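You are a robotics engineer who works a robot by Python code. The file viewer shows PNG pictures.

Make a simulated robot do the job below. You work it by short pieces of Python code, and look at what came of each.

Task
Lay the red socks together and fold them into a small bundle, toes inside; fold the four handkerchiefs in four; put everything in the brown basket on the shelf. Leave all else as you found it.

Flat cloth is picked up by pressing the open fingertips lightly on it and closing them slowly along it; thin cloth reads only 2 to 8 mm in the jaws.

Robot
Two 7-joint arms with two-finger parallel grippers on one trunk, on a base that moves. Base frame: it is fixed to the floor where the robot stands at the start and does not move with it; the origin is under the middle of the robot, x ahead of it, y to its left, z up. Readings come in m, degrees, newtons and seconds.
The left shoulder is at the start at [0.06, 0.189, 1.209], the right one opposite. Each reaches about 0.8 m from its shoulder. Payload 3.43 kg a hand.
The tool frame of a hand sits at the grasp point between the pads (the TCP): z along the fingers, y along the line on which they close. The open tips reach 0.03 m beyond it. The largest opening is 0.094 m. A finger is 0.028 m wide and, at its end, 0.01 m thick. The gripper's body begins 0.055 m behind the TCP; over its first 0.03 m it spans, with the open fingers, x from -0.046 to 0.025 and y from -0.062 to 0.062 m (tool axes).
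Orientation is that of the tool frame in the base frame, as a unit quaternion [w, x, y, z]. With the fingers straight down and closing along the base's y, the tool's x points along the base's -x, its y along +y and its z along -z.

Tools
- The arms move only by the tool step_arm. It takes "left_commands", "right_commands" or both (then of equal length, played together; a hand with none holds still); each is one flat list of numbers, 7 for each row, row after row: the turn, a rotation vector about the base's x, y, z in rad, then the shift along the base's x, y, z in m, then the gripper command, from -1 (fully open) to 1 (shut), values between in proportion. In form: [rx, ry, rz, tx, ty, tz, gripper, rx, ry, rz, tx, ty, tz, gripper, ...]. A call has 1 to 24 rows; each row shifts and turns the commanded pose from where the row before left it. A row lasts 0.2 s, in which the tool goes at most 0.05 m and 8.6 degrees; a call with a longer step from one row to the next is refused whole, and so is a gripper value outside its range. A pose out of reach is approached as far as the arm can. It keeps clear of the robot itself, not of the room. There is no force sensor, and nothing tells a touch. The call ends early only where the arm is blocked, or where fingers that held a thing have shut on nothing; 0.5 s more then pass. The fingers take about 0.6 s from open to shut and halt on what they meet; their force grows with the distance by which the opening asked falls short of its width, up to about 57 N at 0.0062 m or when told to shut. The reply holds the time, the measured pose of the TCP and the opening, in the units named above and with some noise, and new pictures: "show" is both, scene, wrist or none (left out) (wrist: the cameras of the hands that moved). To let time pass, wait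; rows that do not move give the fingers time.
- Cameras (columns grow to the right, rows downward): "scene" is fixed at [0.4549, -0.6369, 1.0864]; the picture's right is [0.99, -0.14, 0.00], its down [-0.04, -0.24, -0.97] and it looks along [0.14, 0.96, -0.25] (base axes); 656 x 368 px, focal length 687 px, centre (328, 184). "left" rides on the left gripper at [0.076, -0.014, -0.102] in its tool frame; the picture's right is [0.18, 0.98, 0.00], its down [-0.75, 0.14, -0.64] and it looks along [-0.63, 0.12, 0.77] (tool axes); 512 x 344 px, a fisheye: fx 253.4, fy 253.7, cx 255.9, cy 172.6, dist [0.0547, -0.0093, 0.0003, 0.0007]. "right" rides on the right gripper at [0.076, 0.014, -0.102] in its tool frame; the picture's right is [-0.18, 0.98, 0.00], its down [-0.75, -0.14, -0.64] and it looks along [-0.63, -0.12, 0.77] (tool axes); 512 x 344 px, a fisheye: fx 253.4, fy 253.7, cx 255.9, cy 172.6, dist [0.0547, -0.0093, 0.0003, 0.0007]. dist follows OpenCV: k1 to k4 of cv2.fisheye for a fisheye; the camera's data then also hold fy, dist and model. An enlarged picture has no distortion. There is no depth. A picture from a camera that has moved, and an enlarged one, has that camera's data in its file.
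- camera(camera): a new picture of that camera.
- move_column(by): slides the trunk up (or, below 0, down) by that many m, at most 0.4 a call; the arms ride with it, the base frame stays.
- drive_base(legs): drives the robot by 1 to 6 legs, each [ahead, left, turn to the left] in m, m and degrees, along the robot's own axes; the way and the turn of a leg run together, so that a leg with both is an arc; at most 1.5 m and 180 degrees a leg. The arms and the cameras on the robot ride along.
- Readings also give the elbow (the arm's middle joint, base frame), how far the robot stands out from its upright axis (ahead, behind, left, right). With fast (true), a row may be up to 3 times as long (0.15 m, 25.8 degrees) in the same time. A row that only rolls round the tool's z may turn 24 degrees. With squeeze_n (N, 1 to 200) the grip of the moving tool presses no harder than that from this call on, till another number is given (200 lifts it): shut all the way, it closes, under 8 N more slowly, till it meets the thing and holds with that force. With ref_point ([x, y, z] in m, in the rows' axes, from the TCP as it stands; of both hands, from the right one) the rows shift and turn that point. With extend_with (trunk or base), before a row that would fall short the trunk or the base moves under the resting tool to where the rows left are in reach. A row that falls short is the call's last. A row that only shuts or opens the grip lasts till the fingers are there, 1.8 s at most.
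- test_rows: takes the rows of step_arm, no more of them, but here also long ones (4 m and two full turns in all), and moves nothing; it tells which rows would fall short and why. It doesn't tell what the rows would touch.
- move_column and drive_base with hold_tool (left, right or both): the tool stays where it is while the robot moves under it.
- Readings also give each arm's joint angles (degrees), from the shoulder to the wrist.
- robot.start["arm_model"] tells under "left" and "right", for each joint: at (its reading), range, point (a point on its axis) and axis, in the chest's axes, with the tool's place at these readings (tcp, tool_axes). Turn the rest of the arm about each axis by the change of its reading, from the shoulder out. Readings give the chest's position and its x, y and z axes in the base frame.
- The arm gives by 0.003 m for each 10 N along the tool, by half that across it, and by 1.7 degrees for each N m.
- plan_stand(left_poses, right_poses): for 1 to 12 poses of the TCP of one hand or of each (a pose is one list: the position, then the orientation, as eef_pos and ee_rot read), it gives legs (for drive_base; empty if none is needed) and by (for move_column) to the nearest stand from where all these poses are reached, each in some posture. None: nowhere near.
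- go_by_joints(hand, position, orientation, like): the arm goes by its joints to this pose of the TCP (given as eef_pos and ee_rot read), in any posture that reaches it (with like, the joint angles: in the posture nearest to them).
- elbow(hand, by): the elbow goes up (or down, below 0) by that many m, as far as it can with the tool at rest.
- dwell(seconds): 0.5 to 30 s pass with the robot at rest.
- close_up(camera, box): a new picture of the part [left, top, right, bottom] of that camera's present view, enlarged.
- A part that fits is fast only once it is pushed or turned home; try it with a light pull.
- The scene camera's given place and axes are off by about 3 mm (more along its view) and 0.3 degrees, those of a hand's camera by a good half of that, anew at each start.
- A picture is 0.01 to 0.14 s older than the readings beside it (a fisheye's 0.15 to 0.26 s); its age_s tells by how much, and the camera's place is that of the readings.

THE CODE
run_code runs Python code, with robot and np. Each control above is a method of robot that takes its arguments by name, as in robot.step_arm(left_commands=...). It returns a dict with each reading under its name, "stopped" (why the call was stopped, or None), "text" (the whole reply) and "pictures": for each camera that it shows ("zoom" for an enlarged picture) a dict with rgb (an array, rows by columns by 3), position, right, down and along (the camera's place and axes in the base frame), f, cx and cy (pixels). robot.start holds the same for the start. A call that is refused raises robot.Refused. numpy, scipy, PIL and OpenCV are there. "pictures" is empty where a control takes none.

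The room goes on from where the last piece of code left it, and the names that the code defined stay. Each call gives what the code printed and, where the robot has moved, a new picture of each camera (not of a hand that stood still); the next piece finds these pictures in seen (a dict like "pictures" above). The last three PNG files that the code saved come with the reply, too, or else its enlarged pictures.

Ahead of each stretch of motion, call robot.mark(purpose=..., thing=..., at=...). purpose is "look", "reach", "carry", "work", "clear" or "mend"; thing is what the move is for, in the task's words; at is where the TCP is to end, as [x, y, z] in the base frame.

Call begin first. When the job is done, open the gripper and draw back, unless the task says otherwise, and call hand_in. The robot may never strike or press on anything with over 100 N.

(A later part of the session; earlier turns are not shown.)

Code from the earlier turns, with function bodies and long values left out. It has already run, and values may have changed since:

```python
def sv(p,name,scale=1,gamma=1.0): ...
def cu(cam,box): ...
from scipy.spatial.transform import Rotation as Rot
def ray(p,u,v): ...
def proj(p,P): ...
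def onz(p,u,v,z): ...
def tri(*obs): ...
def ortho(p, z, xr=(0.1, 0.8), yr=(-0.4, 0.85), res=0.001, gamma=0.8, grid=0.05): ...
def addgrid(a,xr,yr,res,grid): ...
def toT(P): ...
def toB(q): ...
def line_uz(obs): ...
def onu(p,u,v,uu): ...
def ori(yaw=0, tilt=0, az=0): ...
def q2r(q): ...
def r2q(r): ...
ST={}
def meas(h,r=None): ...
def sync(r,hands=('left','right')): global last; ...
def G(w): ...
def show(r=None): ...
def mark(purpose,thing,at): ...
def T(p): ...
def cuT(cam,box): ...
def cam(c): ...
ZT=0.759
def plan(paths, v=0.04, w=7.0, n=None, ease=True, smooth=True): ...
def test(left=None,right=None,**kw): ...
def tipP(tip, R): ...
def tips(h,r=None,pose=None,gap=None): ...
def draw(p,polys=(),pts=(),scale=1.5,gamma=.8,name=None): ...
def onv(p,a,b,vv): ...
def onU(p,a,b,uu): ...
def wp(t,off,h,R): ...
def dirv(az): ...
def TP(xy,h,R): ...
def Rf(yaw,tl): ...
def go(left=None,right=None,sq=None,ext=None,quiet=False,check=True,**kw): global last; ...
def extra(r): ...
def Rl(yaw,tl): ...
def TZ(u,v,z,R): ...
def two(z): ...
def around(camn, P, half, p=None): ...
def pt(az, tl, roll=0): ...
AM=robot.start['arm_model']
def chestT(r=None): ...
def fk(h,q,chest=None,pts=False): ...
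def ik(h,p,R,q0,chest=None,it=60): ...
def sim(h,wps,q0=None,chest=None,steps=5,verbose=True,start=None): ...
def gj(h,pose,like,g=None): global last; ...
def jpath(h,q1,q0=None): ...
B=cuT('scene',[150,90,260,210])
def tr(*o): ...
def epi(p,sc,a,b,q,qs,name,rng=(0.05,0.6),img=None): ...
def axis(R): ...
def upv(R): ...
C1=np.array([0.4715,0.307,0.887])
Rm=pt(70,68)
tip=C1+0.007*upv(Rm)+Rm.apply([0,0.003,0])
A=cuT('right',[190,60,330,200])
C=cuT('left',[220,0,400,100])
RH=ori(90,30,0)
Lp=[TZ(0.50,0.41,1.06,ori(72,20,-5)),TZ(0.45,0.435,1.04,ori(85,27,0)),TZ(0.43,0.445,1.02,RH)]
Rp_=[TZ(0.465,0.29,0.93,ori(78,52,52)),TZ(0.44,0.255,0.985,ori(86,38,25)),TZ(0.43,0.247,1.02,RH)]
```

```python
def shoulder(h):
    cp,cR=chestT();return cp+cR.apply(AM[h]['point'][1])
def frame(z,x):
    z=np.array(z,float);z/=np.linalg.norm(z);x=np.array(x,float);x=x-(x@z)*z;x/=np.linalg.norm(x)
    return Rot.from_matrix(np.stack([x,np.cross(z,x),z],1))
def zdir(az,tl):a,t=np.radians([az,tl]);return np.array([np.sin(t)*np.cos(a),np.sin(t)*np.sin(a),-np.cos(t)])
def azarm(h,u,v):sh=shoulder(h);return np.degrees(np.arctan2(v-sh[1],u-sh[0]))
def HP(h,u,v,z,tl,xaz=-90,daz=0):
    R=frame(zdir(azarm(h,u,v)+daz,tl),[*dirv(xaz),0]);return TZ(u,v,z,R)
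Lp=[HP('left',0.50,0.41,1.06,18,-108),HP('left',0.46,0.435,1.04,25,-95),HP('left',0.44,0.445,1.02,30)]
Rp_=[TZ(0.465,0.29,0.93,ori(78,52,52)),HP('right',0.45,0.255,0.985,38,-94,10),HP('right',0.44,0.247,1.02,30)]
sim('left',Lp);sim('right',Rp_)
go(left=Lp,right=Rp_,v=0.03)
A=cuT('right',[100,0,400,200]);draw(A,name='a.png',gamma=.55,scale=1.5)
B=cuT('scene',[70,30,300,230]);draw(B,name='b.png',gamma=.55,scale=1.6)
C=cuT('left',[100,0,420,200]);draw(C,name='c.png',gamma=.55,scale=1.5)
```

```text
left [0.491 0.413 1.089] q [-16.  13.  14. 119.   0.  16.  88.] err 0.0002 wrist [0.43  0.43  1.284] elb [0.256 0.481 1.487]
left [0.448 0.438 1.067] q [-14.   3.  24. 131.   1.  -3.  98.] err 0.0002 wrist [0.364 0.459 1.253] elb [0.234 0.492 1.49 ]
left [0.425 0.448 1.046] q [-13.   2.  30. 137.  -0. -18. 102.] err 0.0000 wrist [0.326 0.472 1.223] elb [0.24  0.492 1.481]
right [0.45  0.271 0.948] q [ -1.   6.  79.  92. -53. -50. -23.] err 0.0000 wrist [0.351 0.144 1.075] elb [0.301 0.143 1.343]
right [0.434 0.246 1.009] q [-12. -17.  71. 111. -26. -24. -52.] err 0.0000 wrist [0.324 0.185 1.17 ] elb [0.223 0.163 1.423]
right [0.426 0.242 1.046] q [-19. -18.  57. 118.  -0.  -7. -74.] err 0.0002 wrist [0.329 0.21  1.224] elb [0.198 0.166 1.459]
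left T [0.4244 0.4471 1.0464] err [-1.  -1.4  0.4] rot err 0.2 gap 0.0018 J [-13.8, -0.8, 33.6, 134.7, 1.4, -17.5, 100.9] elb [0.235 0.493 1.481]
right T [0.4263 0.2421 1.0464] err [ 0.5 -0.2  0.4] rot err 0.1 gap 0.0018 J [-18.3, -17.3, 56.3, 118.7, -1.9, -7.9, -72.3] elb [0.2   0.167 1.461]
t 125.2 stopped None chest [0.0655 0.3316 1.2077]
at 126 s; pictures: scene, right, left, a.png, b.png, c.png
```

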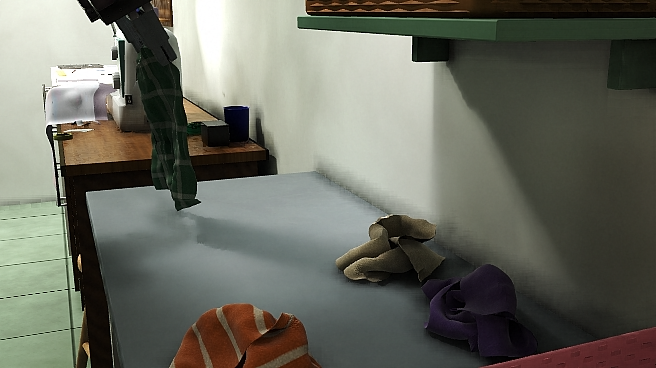

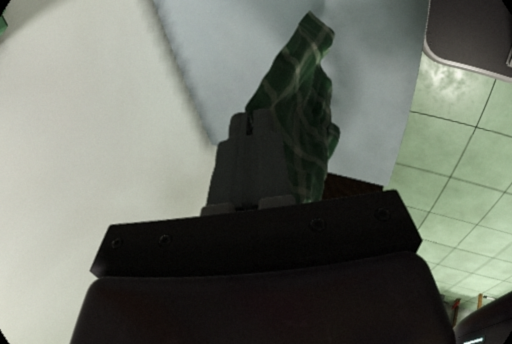

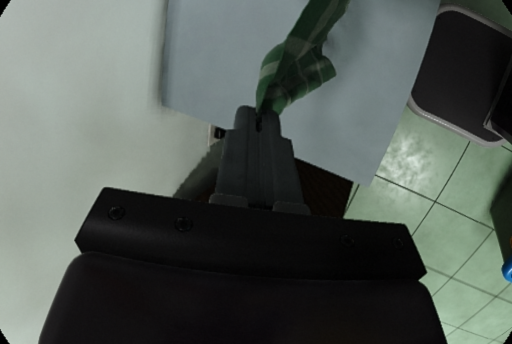

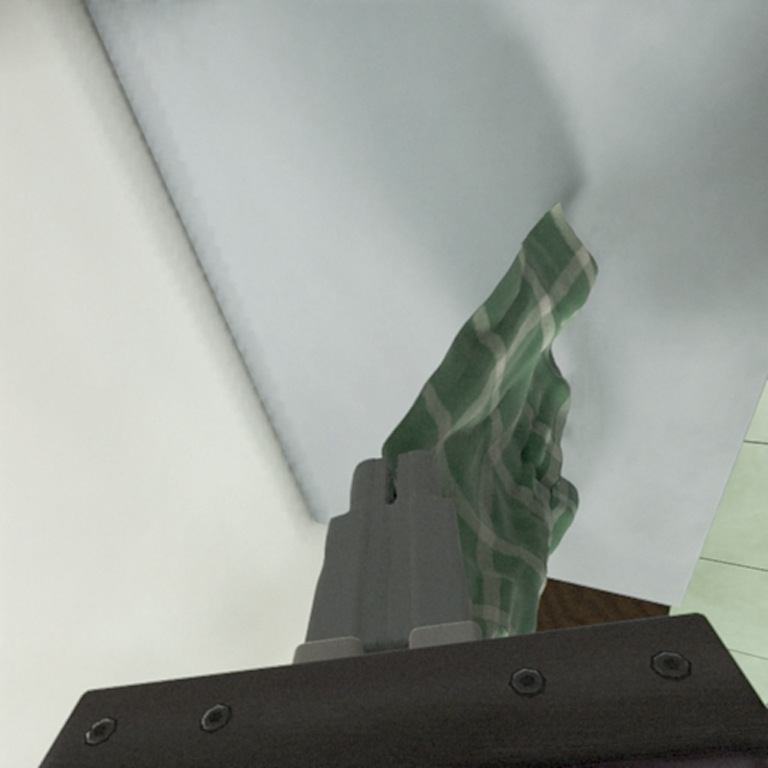

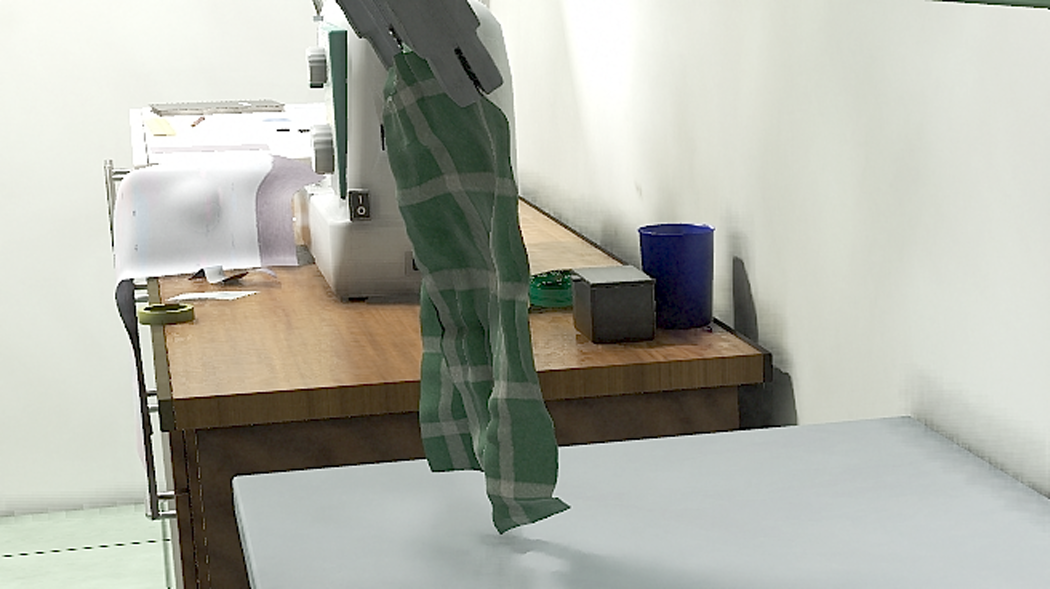

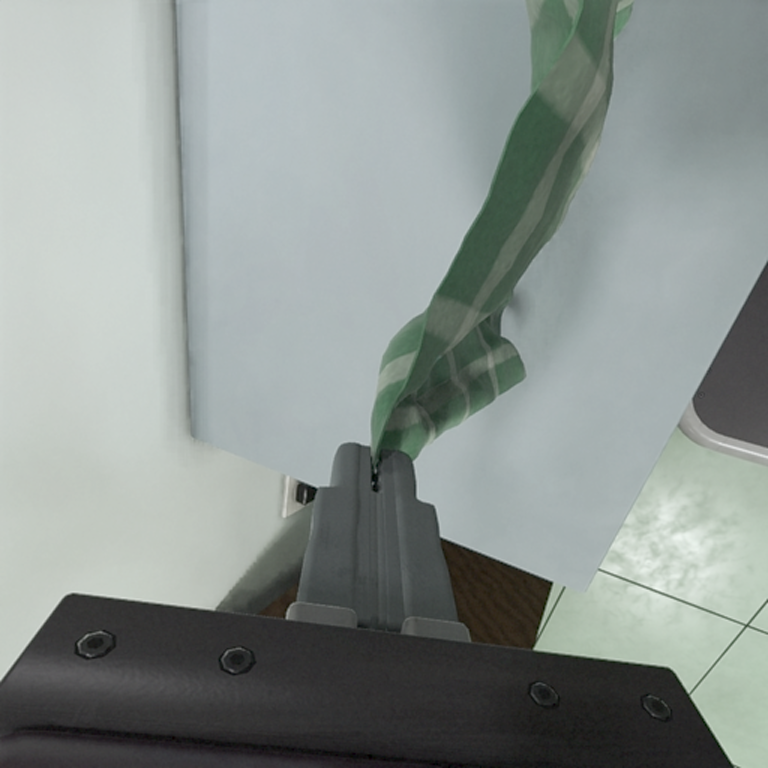

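```python
for uv in [(495,95),(517,185),(528,292),(537,390),(555,492),(569,507),(500,533)]: print(onv(B,uv[0]/1.6,uv[1]/1.6,0.24))
for uv in [(385,100),(400,190),(421,275),(422,345),(422,430),(430,471)]: print('L',onv(B,uv[0]/1.6,uv[1]/1.6,0.45))
print('corner',tr((A,1.5,557,203),(B,1.6,569,507)),tr((A,1.5,598,268),(B,1.6,500,533)),tr((A,1.5,578,497),(B,1.6,430,471),(C,1.5,525,375)))
for uv in [(380,445),(432,302),(530,95)]: print('top',onU(C,uv[0]/1.5,uv[1]/1.5,0.44),onz(C,uv[0]/1.5,uv[1]/1.5,1.02))
C2=cuT('left',[256,0,512,100]);draw(C2,name='c.png',gamma=.55,scale=1.5)
A2=cuT('right',[230,0,380,210]);draw(A2,name='a.png',gamma=.55,scale=1.5)
```

```text
[0.4505 0.24   1.0171]
[0.4585 0.24   0.975 ]
[0.4611 0.24   0.9238]
[0.463  0.24   0.8756]
[0.4692 0.24   0.8238]
[0.4758 0.24   0.8154]
[0.4415 0.24   0.8058]
L [0.423  0.45   1.0008]
L [0.4278 0.45   0.9506]
L [0.4364 0.45   0.9018]
L [0.4344 0.45   0.8613]
L [0.4313 0.45   0.8113]
L [0.4343 0.45   0.7864]
corner (array([0.4634, 0.2295, 0.8163]), [0.0106, 0.0106]) (array([0.4393, 0.2668, 0.7972]), [0.0061, 0.0061]) (array([0.4334, 0.4307, 0.7952]), [0.0063, 0.0039, 0.0058])
top [0.44   0.4306 1.0192] [0.4396 0.4303 1.02  ]
top [0.44   0.3893 1.0018] [0.4331 0.3886 1.02  ]
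top [0.44   0.3314 0.9583] [0.4219 0.3481 1.02  ]
at 127 s; pictures: c.png, a.png
```

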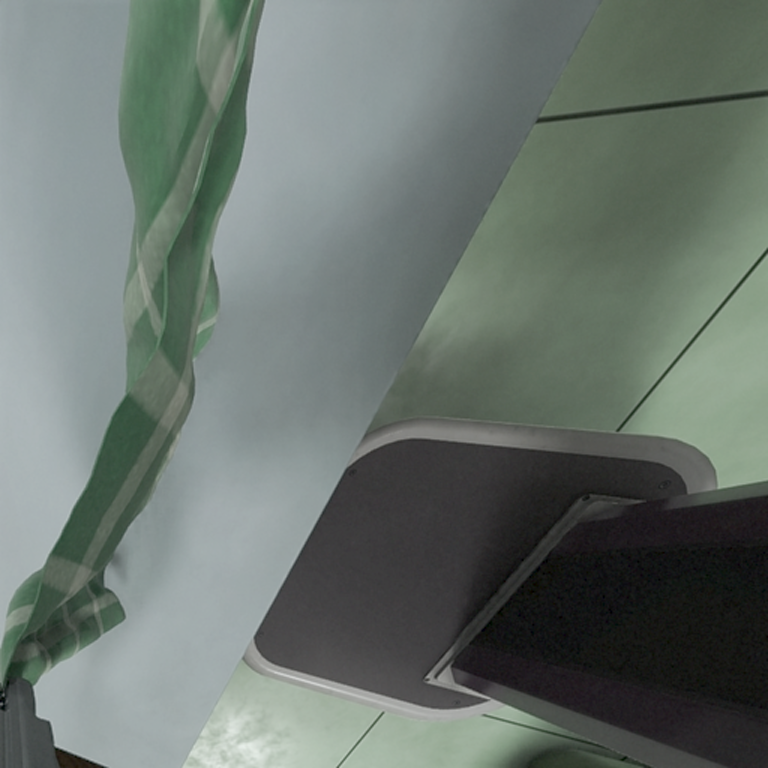

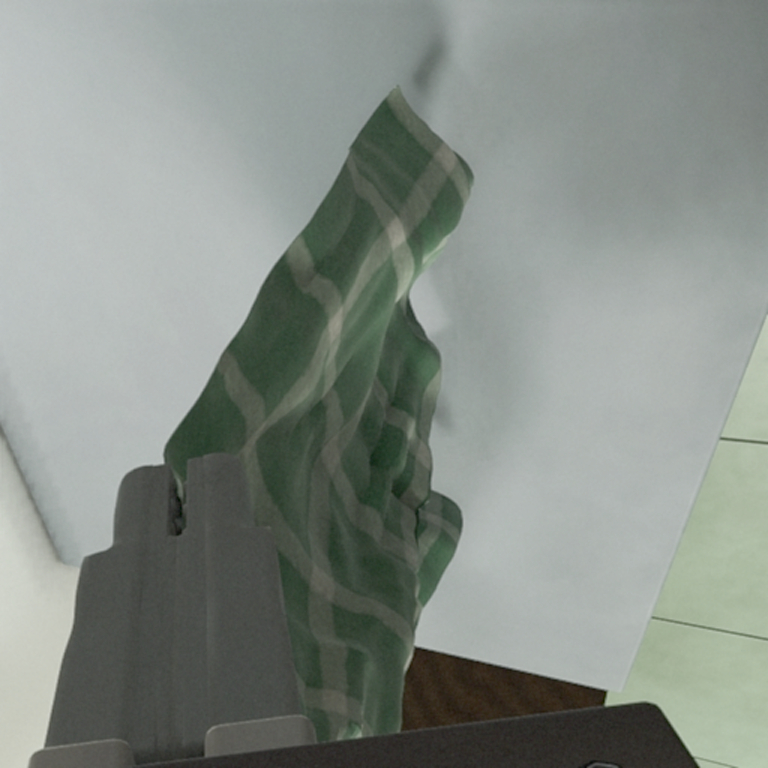

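```python
vL,vR=0.456,0.236
def both(seq,vL_=None,vR_=None):
    return dict(left=[HP('left',u,vL_ or vL,z,tl) for u,z,tl in seq],right=[HP('right',u,vR_ or vR,z,tl) for u,z,tl in seq])
seq=[(0.455,0.995,28),(0.50,0.955,22),(0.57,0.905,15),(0.64,0.86,12)]
mark('work','lay out the green handkerchief',[0.64,vR,0.89])
go(**both(seq),v=0.03)
A=cuT('right',[200,0,440,200]);draw(A,name='a.png',gamma=.55,scale=1.5)
B=cuT('scene',[130,110,340,260]);draw(B,name='b.png',gamma=.55,scale=1.6)
C=cuT('left',[230,0,512,160]);draw(C,name='c.png',gamma=.55,scale=1.5)
```

```text
left T [0.6332 0.4557 0.889 ] err [-0.7 -1.1 -0.3] rot err 0.1 gap 0.0018 J [-7.1, 55.9, 20.7, 71.2, -0.2, 20.2, 97.2] elb [0.416 0.483 1.302]
right T [0.6341 0.2351 0.8895] err [0.2 0.2 0.2] rot err 0.1 gap 0.0018 J [-10.5, 52.0, 31.5, 60.6, -0.2, 23.7, -79.7] elb [0.407 0.194 1.291]
t 130.0 stopped None chest [0.0672 0.3317 1.2093]
at 130 s; pictures: scene, right, left, a.png, b.png, c.png
```

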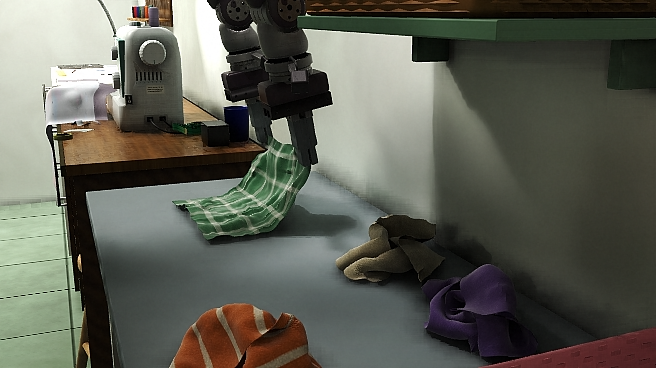

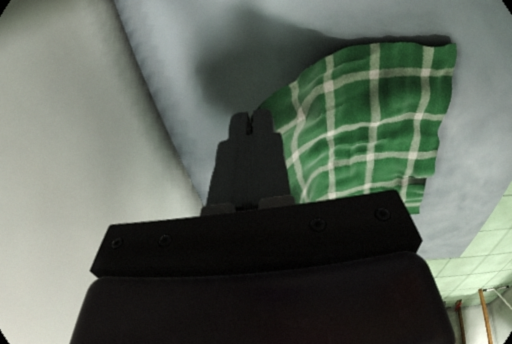

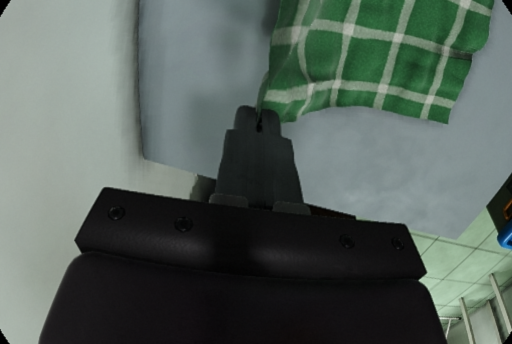

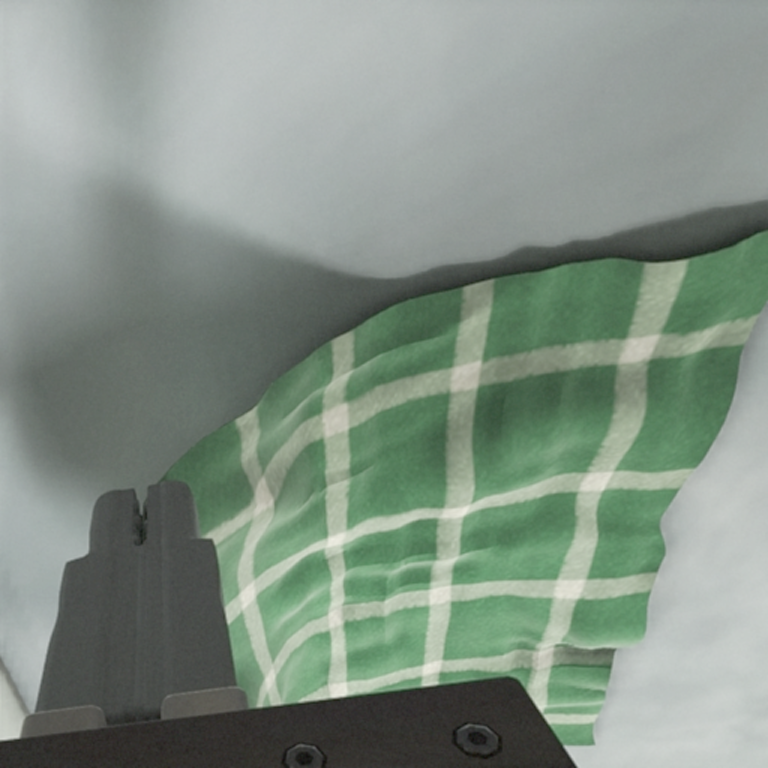

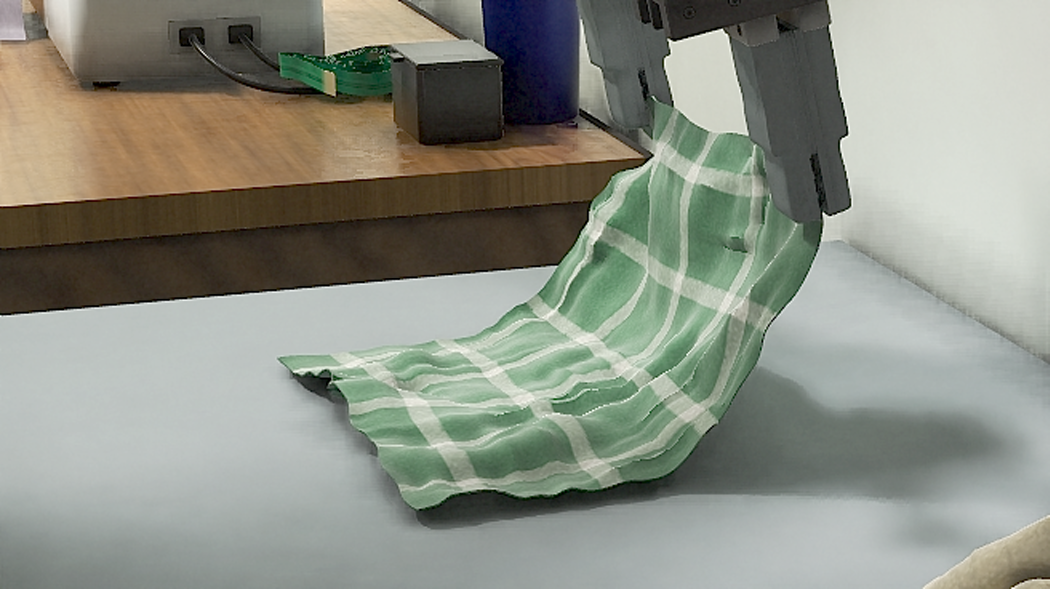

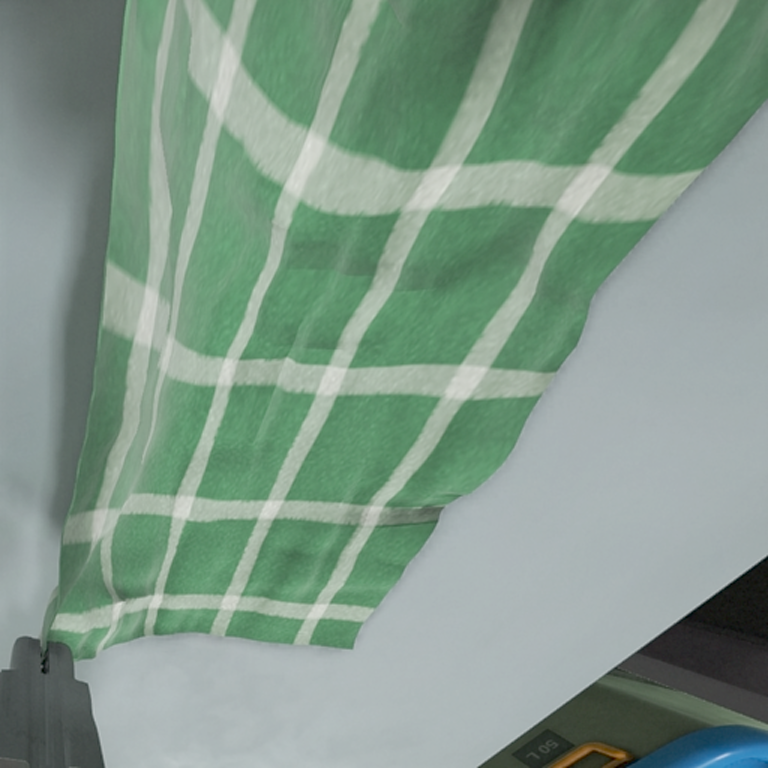

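```python
A=cuT('right',[290,10,490,220]);C=cuT('left',[300,0,512,150])
xr=(0.40,0.66);yr=(0.18,0.52)
sv(np.hstack([ortho(C,.764,xr,yr,0.0005,gamma=.6,grid=.02),ortho(A,.764,xr,yr,0.0005,gamma=.6,grid=.02)]),'a.png')
print(onz(B,420/1.6,510/1.6,.764),onz(B,278/1.6,357/1.6,.764))
```

```text
[0.481  0.2178 0.764 ] [0.4657 0.4485 0.764 ]
at 130 s; pictures: a.png
```

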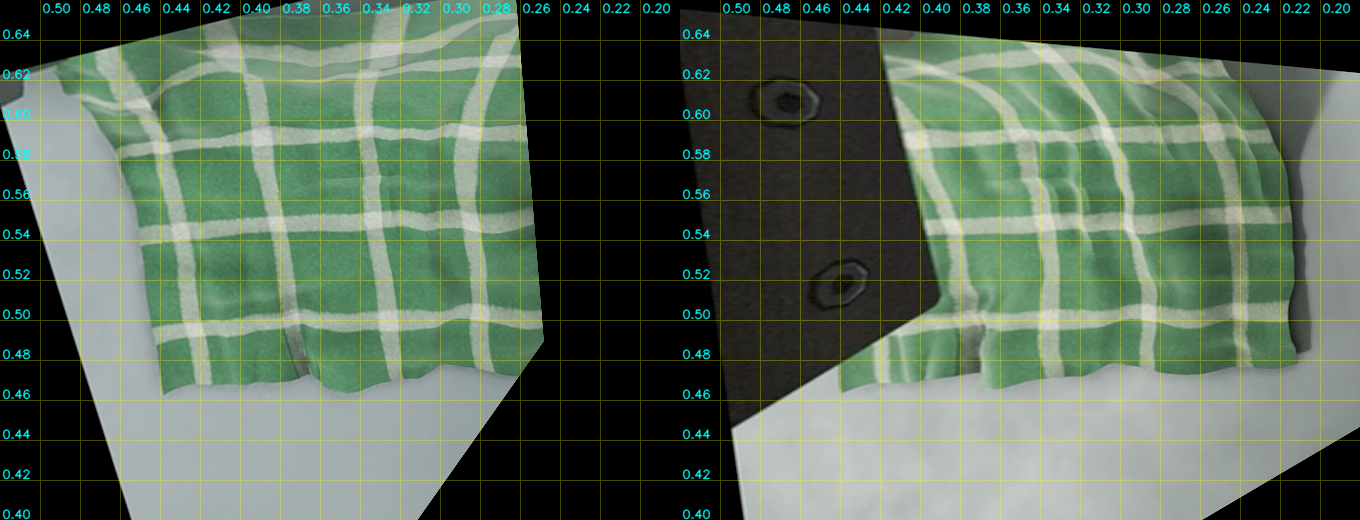

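```python
def foldback(cL,cR,half=0.12,inset=0.007,bite=0.018):
    cL=np.array(cL);cR=np.array(cR);ev=(cL-cR)/np.linalg.norm(cL-cR);eu=np.array([ev[1],-ev[0]]);xaz=np.degrees(np.arctan2(-ev[1],-ev[0]))
    out={}
    for h,c,sg in(('left',cL,-1),('right',cR,1)):
        c=c+sg*inset*ev;W_=[]
        for a,hh,tl in[(half+0.005,half-0.028,22),(half*0.62,half*0.66,33),(bite+0.018,0.045,44),(bite,0.014,50)]:
            q=c+a*eu;W_.append(HP(h,q[0],q[1],ZT+hh,tl,xaz,daz=0.6*(np.degrees(np.arctan2(eu[1],eu[0]))-azarm(h,*q))*tl/50))
        out[h]=W_
    return out
fb=foldback([0.464,0.440],[0.479,0.212])
sim('left',fb['left']);sim('right',fb['right'])
mark('work','fold the green handkerchief in half',fb['right'][-1][0])
go(**fb,v=0.022)
A=cuT('right',[130,0,380,200]);draw(A,name='a.png',gamma=.55,scale=1.5)
B=cuT('scene',[130,150,320,260]);draw(B,name='b.png',gamma=.55,scale=1.6)
C=cuT('left',[130,0,380,200]);draw(C,name='c.png',gamma=.55,scale=1.5)
```

```text
left [0.578 0.442 0.879] q [-10.  30.  64.  60. -27.   4. 130.] err 0.0002 wrist [0.502 0.451 1.069] elb [0.358 0.477 1.299]
left [0.522 0.439 0.863] q [-12.  14.  95.  43. -69.   2. 172.] err 0.0399 wrist [0.451 0.451 1.054] elb [0.299 0.483 1.278]
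left [0.48  0.437 0.826] q [-13.  23.  95.  36. -69.   1. 172.] err 0.1161 wrist [0.453 0.446 1.024] elb [0.307 0.479 1.252]
left [0.459 0.435 0.792] q [-14.  43.  95.  14. -69.   3. 172.] err 0.1547 wrist [0.461 0.433 0.962] elb [0.309 0.473 1.184]
right [0.592 0.226 0.879] q [-11.  37.  54.  65. -16.   3. -68.] err 0.0001 wrist [0.516 0.214 1.069] elb [0.374 0.188 1.3  ]
right [0.537 0.222 0.863] q [ -13.   15.   95.   48. -164.   12.   82.] err 0.0041 wrist [0.427 0.21  1.036] elb [0.299 0.181 1.275]
right [0.494 0.219 0.826] q [ -19.   26.   95.   56. -164.   40.   88.] err 0.0163 wrist [0.352 0.218 0.974] elb [0.303 0.202 1.242]
right [0.474 0.217 0.792] q [ -21.   40.   95.   50. -164.   54.   92.] err 0.0165 wrist [0.315 0.215 0.924] elb [0.302 0.21  1.196]
Traceback (most recent call last):
  File "code67", line 14, in <module>
    go(**fb,v=0.022)
    ~~^^^^^^^^^^^^^^
  File "code30", line 12, in go
    raise RuntimeError('not moved: '+t['text'])
RuntimeError: not moved: left hand would fall short: row 5, 6, 7, 8, 9, 10, 11 (row 5: joint 3, 7 at its end (1 is at the shoulder); short by 0.009 m and 2.0 degrees; another posture of the arm reaches the last pose; with extend_with the robot looks for a place from which the rows are in reach)
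at 130 s; pictures: scene
```

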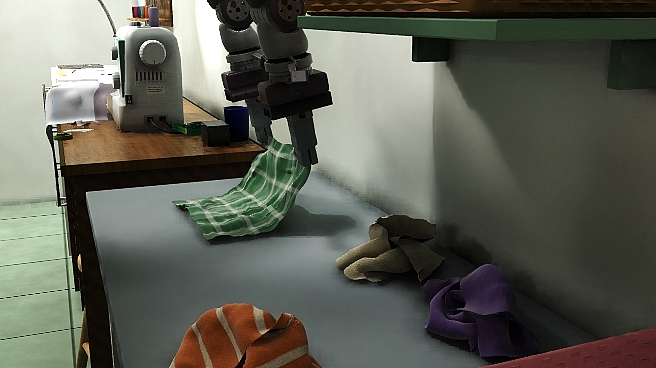

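```python
def foldback(cL,cR,half=0.12,inset=0.007,bite=0.018):
    cL=np.array(cL);cR=np.array(cR);ev=(cL-cR)/np.linalg.norm(cL-cR);eu=np.array([ev[1],-ev[0]]);xaz=np.degrees(np.arctan2(-ev[1],-ev[0]))
    out={}
    for h,c,sg in(('left',cL,-1),('right',cR,1)):
        c=c+sg*inset*ev;W_=[]
        for a,hh,tl,k in[(half+0.005,half-0.028,22,0),(half*0.62,half*0.66,33,0),(bite+0.018,0.045,44,0.25),(bite,0.014,50,0.6)]:
            q=c+a*eu;W_.append(HP(h,q[0],q[1],ZT+hh,tl,xaz,daz=k*(np.degrees(np.arctan2(eu[1],eu[0]))-azarm(h,*q))))
        out[h]=W_
    return out
fb=foldback([0.464,0.440],[0.479,0.212])
sim('left',fb['left']);sim('right',fb['right'])
go(**fb,v=0.022)
A=cuT('right',[130,0,380,200]);draw(A,name='a.png',gamma=.55,scale=1.5)
B=cuT('scene',[130,150,320,260]);draw(B,name='b.png',gamma=.55,scale=1.6)
C=cuT('left',[130,0,380,200]);draw(C,name='c.png',gamma=.55,scale=1.5)
```

```text
left [0.578 0.443 0.879] q [ -9.  44.  35.  85.  -0.  -6. 103.] err 0.0002 wrist [0.503 0.456 1.069] elb [0.395 0.474 1.319]
left [0.523 0.441 0.863] q [-11.  40.  47.  94.   0. -34. 103.] err 0.0000 wrist [0.413 0.463 1.035] elb [0.383 0.469 1.306]
left [0.48  0.439 0.826] q [-16.  47.  57.  91.   6. -60. 101.] err 0.0000 wrist [0.339 0.46  0.973] elb [0.378 0.449 1.243]
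left [0.459 0.435 0.792] q [-23.  58.  61.  83.  16. -70. 102.] err 0.0000 wrist [0.303 0.444 0.924] elb [0.363 0.418 1.189]
right [0.592 0.225 0.879] q [-10.  41.  44.  73.  -2.  -0. -82.] err 0.0001 wrist [0.517 0.212 1.069] elb [0.387 0.189 1.307]
right [0.537 0.221 0.863] q [-11.  34.  57.  83.   0. -28. -84.] err 0.0001 wrist [0.427 0.2   1.035] elb [0.368 0.189 1.301]
right [0.494 0.218 0.826] q [-13.  41.  68.  80.   3. -53. -85.] err 0.0000 wrist [0.353 0.194 0.973] elb [0.361 0.196 1.246]
right [0.474 0.217 0.792] q [-16.  51.  72.  72.   8. -65. -85.] err 0.0000 wrist [0.318 0.198 0.924] elb [0.353 0.208 1.194]
left T [0.4584 0.4342 0.7921] err [-1.  -1.3 -0.2] rot err 0.3 gap 0.0018 J [-23.7, 58.5, 58.8, 84.5, 16.7, -70.6, 102.4] elb [0.364 0.415 1.189]
right T [0.4736 0.2178 0.7925] err [-0.1  0.5  0.2] rot err 0.4 gap 0.0018 J [-16.5, 50.4, 72.3, 72.2, 8.0, -64.6, -85.5] elb [0.352 0.209 1.196]
t 132.8 stopped None chest [0.0664 0.3315 1.2093]
at 133 s; pictures: scene, right, left, a.png, b.png, c.png
```

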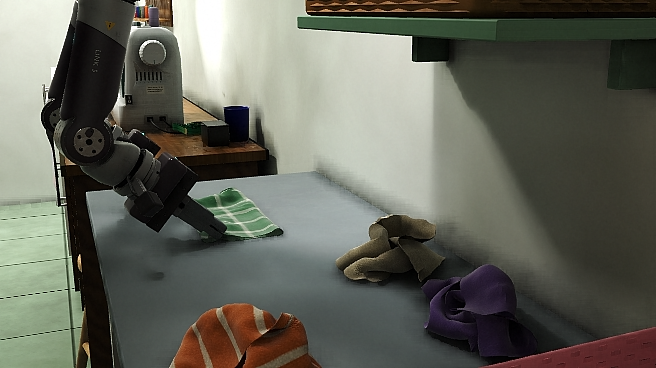

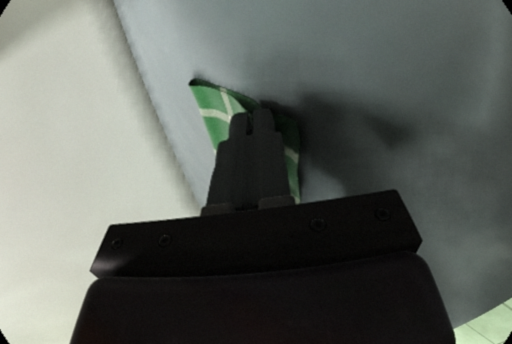

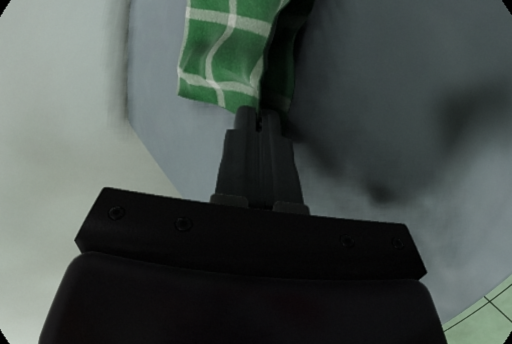

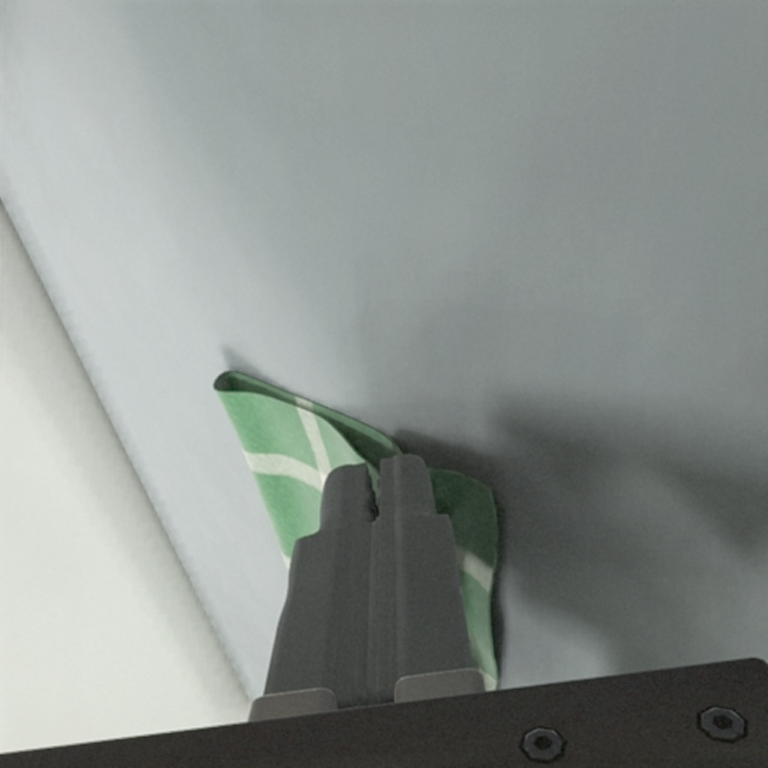

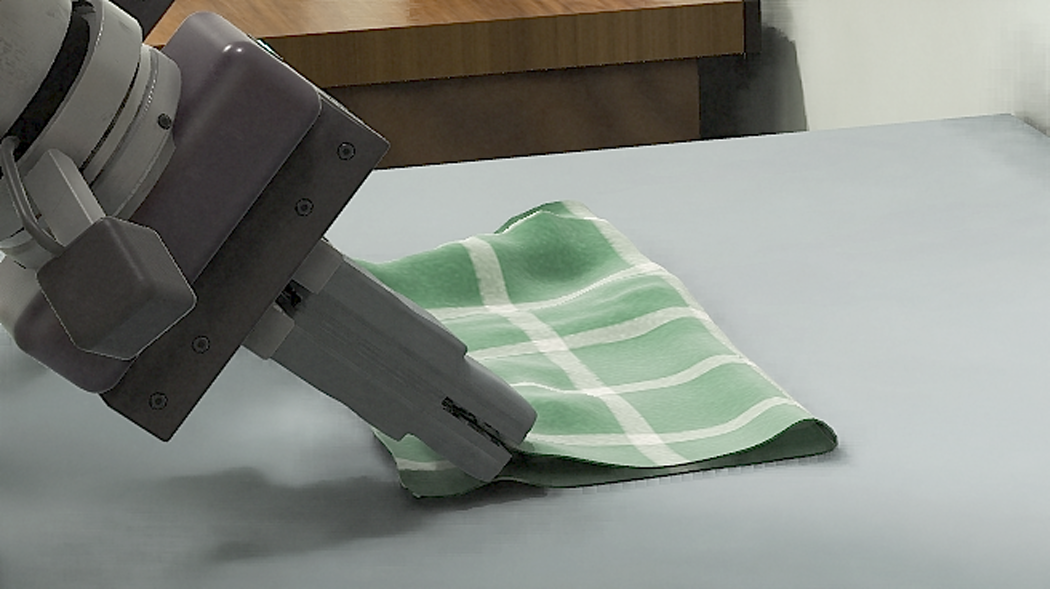

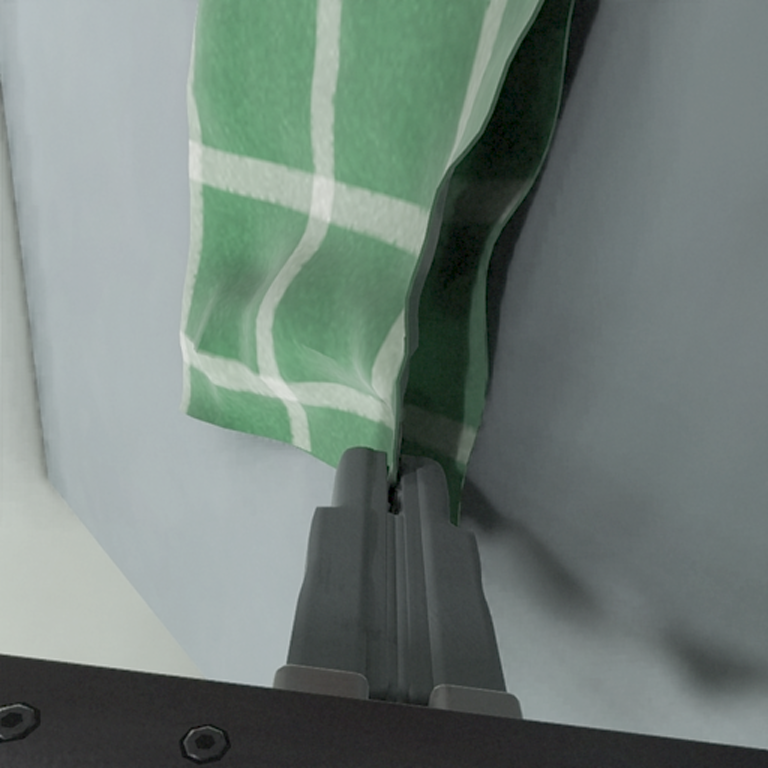

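```python
def tipof(h):return ST[h][0]+0.03*axis(ST[h][1])
def rel(h,du,dv,dz,g=None,R=None):
    R=R or ST[h][1];t=tipof(h)+[du,dv,dz];return (tipP(t,R),R,g)
mark('clear','green handkerchief',[0.47,0.2,0.88])
go(left=[rel('left',-0.005,0,-0.001,1),rel('left',-0.006,0,0.003,G(.013)),rel('left',-0.012,0,0.005,G(.014)),rel('left',-0.04,0,0.018,G(.016))],
   right=[rel('right',-0.005,0,-0.001,1),rel('right',-0.006,0,0.003,G(.013)),rel('right',-0.012,0,0.005,G(.014)),rel('right',-0.04,0,0.018,G(.016))],n=[1,2,2,2.5],quiet=True)
Lp=[HP('left',0.46,0.435,0.83,30,-120),HP('left',0.495,0.435,0.85,8,-160),TZ(0.51,0.43,0.84,ori(-4))+(G(.034),)]
Rp_=[HP('right',0.46,0.19,0.84,30,-120),HP('right',0.46,0.12,0.875,12,-160),TZ(0.45,0.04,0.89,ori(0))+(G(.04),)]
sim('left',Lp);sim('right',Rp_)
mark('reach','left end of the green handkerchief',[0.525,0.43,0.79])
go(left=Lp,right=Rp_,v=0.035)
C=cuT('left',[0,0,330,190]);A=cuT('right',[330,0,512,200]);B=cuT('scene',[160,170,310,255]);draw(B,name='b.png',gamma=.55,scale=1.6)
xr=(0.43,0.63);yr=(0.18,0.48)
sv(np.hstack([ortho(C,.764,xr,yr,0.0005,gamma=.6,grid=.02),ortho(A,.764,xr,yr,0.0005,gamma=.6,grid=.02)]),'a.png')
```

```text
left [0.445 0.439 0.856] q [-14.  38.  50. 105.  -0. -44.  76.] err 0.0000 wrist [0.346 0.464 1.033] elb [0.375 0.456 1.305]
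left [0.491 0.436 0.88 ] q [-13.  46.  22. 104. -16.  -0.  50.] err 0.0001 wrist [0.463 0.442 1.083] elb [0.393 0.458 1.346]
left [0.51 0.43 0.87] q [-13.  69. -14. 111.   0.  14.   9.] err 0.0016 wrist [0.51  0.43  1.075] elb [0.415 0.452 1.33 ]
right [0.445 0.188 0.866] q [ -8.  25.  66.  97.   0. -38. -56.] err 0.0000 wrist [0.344 0.174 1.044] elb [0.347 0.174 1.316]
right [0.454 0.12  0.904] q [  4.  21.  53.  99.   1.  -5. -25.] err 0.0001 wrist [0.411 0.123 1.105] elb [0.342 0.128 1.368]
right [0.45 0.04 0.92] q [ 17.  30.  37.  98.  -0.  15. -17.] err 0.0002 wrist [0.45  0.04  1.125] elb [0.352 0.071 1.377]
left T [0.5095 0.4288 0.8706] err [-0.5 -1.2  0.6] rot err 0.2 gap 0.0345 J [-13.2, 60.8, 1.2, 104.1, -0.2, 13.9, 9.6] elb [0.412 0.451 1.331]
right T [0.4501 0.0401 0.9198] err [ 0.1  0.1 -0.2] rot err 0.3 gap 0.0398 J [17.4, 26.5, 42.4, 95.0, 0.3, 16.0, -17.9] elb [0.345 0.073 1.376]
t 139.3 stopped None chest [0.0668 0.3311 1.2091]
at 139 s; pictures: scene, right, left, b.png, a.png
```

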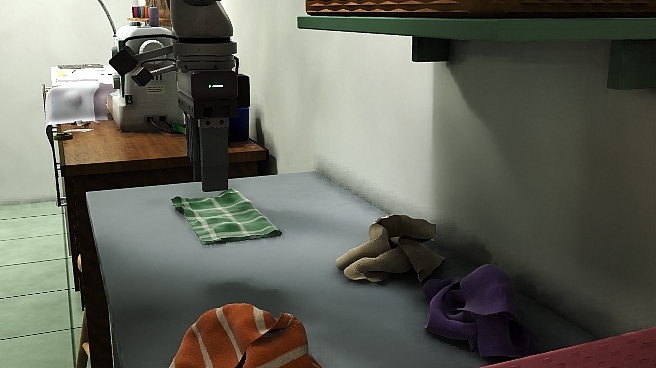

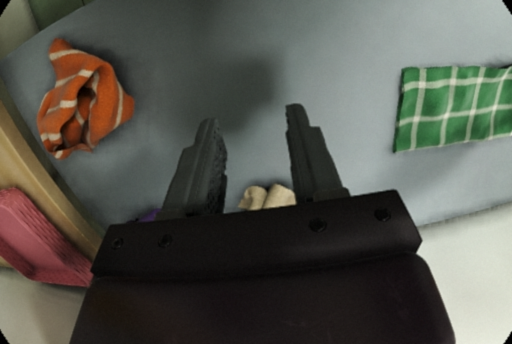

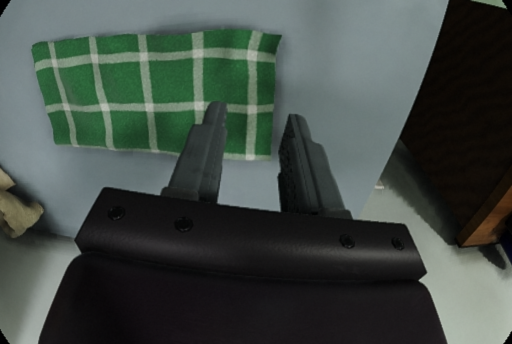

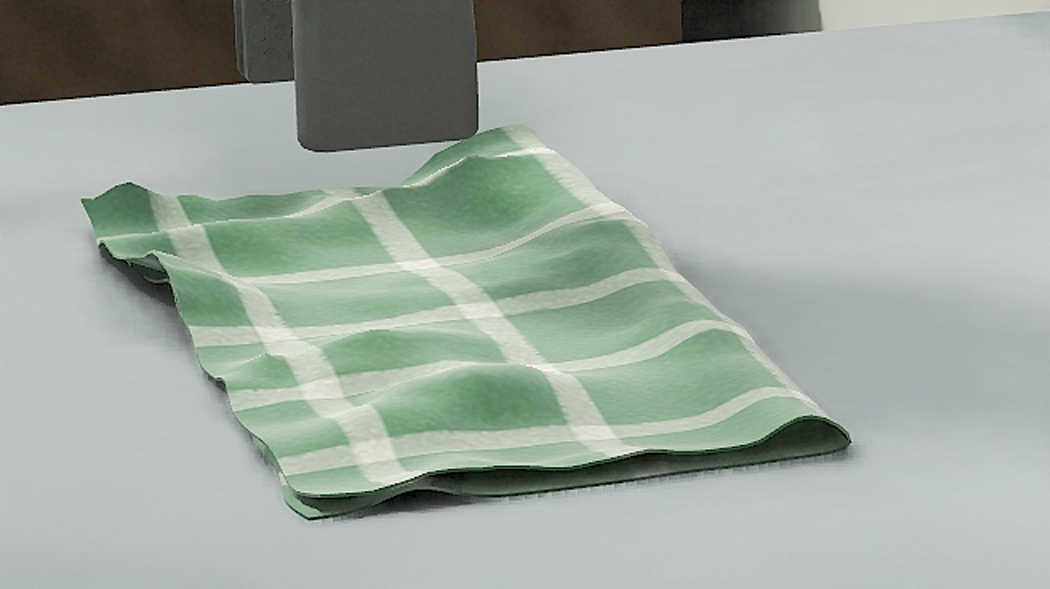

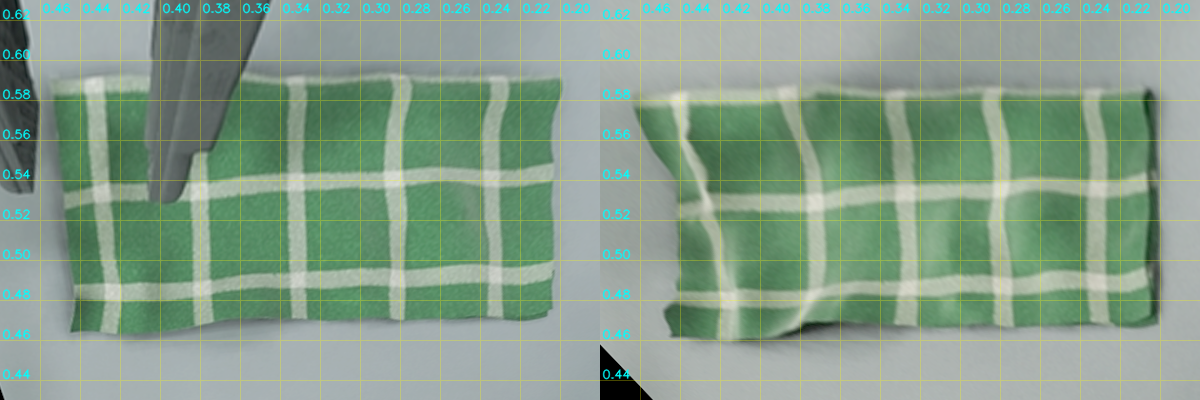

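```python
E=np.array([0.527,0.447]);dk=dirv(-93);RLt=ori(-3,2,-93)
go(left=[(TP(E+0.012*dk,0.025,RLt),RLt,G(.034)),(TP(E+0.012*dk,-0.001,RLt),)],n=[2,3])
B=cuT('left',[170,40,340,190]);sv(B,'b.png',1.5,.5)
```

```text
left T [0.5258 0.4346 0.7921] err [-0.6 -1.4  4.1] rot err 0.2 gap 0.0345 J [-10.9, 74.8, 2.2, 90.4, 8.4, 12.5, -0.1] elb [0.434 0.459 1.254]
right T [0.449  0.04   0.9201] err [-1.  -0.   0.1] rot err 0.3 gap 0.0398 J [17.3, 26.6, 42.5, 94.9, 0.1, 15.9, -17.8] elb [0.345 0.073 1.376]
t 140.5 stopped None chest [0.065  0.3308 1.2096]
at 140 s; pictures: scene, left, b.png
```

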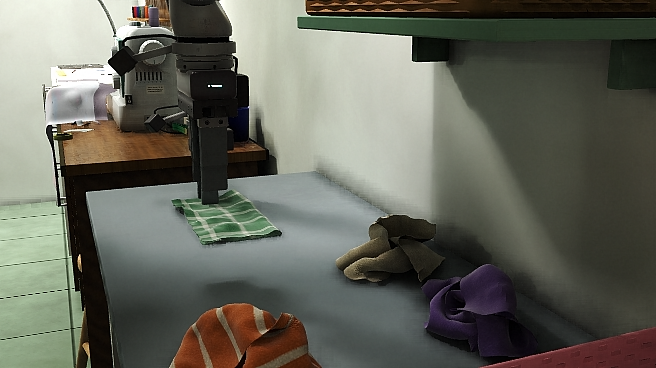

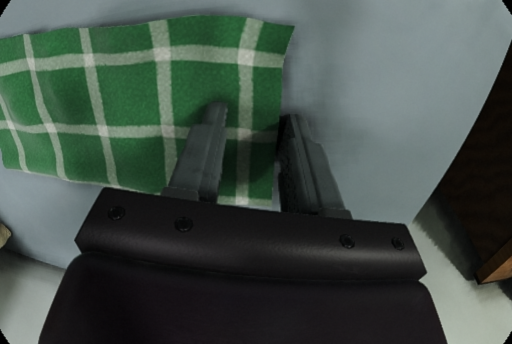

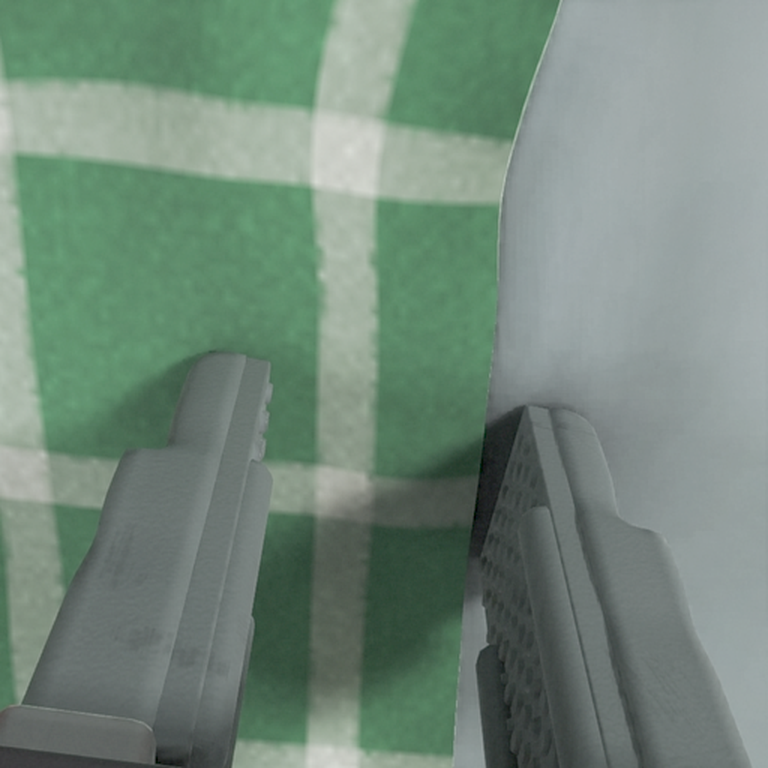

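```python
go(left=[(TP(E+0.0265*dk,-0.0003,RLt),None,G(.005)),(TP(E+0.028*dk,0.001,RLt),None,1),(TP(E+0.029*dk,0.003,RLt),None,1)],n=[7,1,2],ease=False,smooth=False)
B=cuT('left',[170,20,340,190]);sv(B,'b.png',1.5,.5)
A=cuT('scene',[160,170,270,235]);sv(A,'a.png',1.5,.6)
```

```text
left T [0.5259 0.4174 0.7926] err [ 0.3 -1.7  0.6] rot err 0.4 gap 0.0022 J [-13.4, 74.7, 2.1, 90.2, 7.4, 12.7, 3.4] elb [0.431 0.447 1.254]
right T [0.4501 0.0399 0.9201] err [ 0.1 -0.1  0.1] rot err 0.2 gap 0.0398 J [17.3, 26.5, 42.5, 95.0, 0.2, 16.0, -17.8] elb [0.344 0.073 1.377]
t 143.1 stopped None chest [0.0666 0.331  1.2093]
at 143 s; pictures: scene, left, b.png, a.png
```

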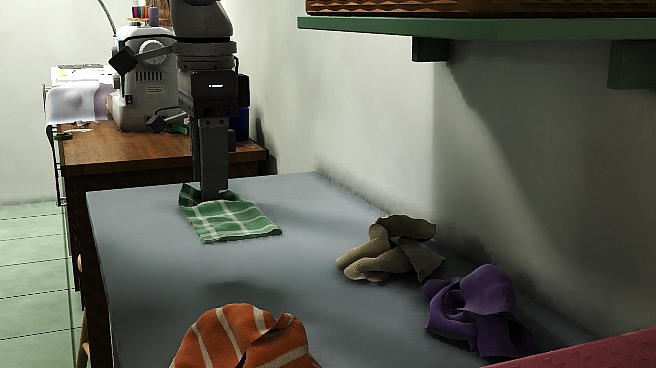

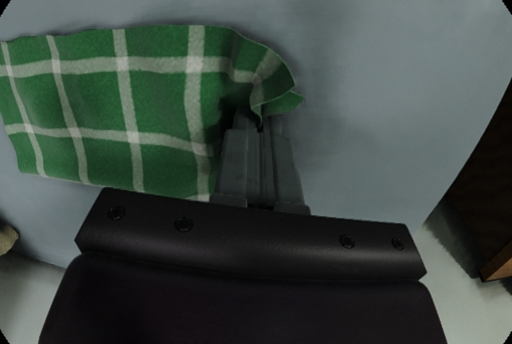

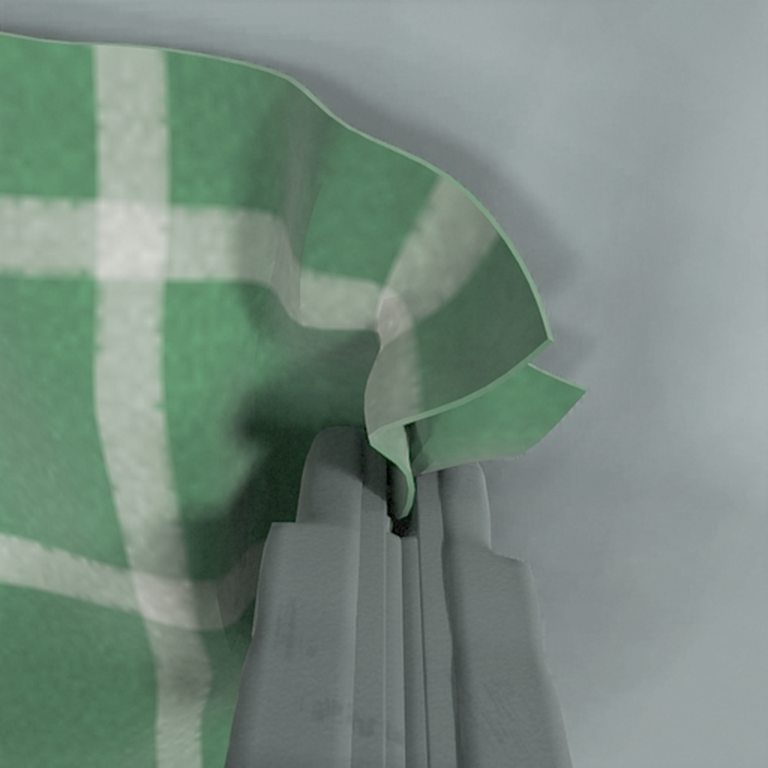

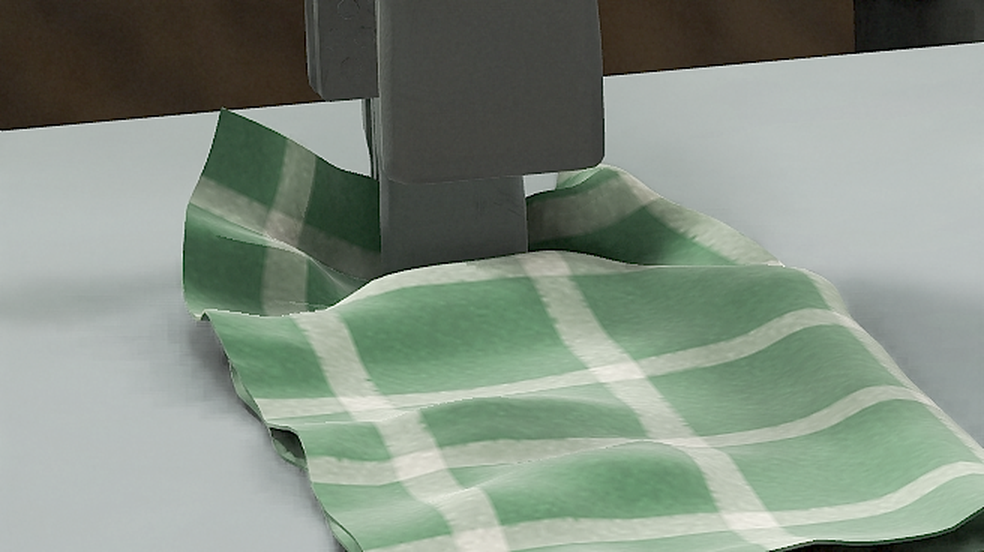

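```python
def fold2path(g0,g1,yaw0,yaw1,tl=22,hend=0.012):
    g0=np.array(g0);g1=np.array(g1);r=np.linalg.norm(g1-g0)/2;W_=[]
    for a,hk,t in[(0.06,0.40,-1),(0.24,0.76,-6),(0.5,0.92,-12),(0.76,0.72,-17),(0.94,0.36,-tl),(1.0,None,-tl)]:
        R=Rl(yaw0+(yaw1-yaw0)*a,t);W_.append((TP(g0+(g1-g0)*a,hend if hk is None else hk*r+0.004,R),R))
    return W_
g0=E+0.029*dk;g1=np.array([0.529,0.208+0.027])
Lp=fold2path(g0,g1,-3,0)
Rp_=[TZ(0.45-0.003*i,0.04-0.01*i,0.89,ori(0)) for i in range(1,7)]
mark('work','fold the green handkerchief in four',Lp[-1][0])
go(left=Lp,right=Rp_,v=0.022)
B=cuT('left',[130,0,400,200]);sv(B,'b.png',1.5,.5)
A=cuT('scene',[160,170,310,255]);sv(A,'a.png',1.5,.6)
```

```text
Traceback (most recent call last):
  File "code72", line 11, in <module>
    go(left=Lp,right=Rp_,v=0.022)
    ~~^^^^^^^^^^^^^^^^^^^^^^^^^^^
  File "code30", line 12, in go
    raise RuntimeError('not moved: '+t['text'])
RuntimeError: not moved: left hand would fall short: row 12, 13 (row 12: joint 6 at its end (1 is at the shoulder); short by 0.02 m and 2.0 degrees; another posture of the arm reaches the last pose; with extend_with the robot looks for a place from which the rows are in reach)
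at 143 s; pictures: scene
```

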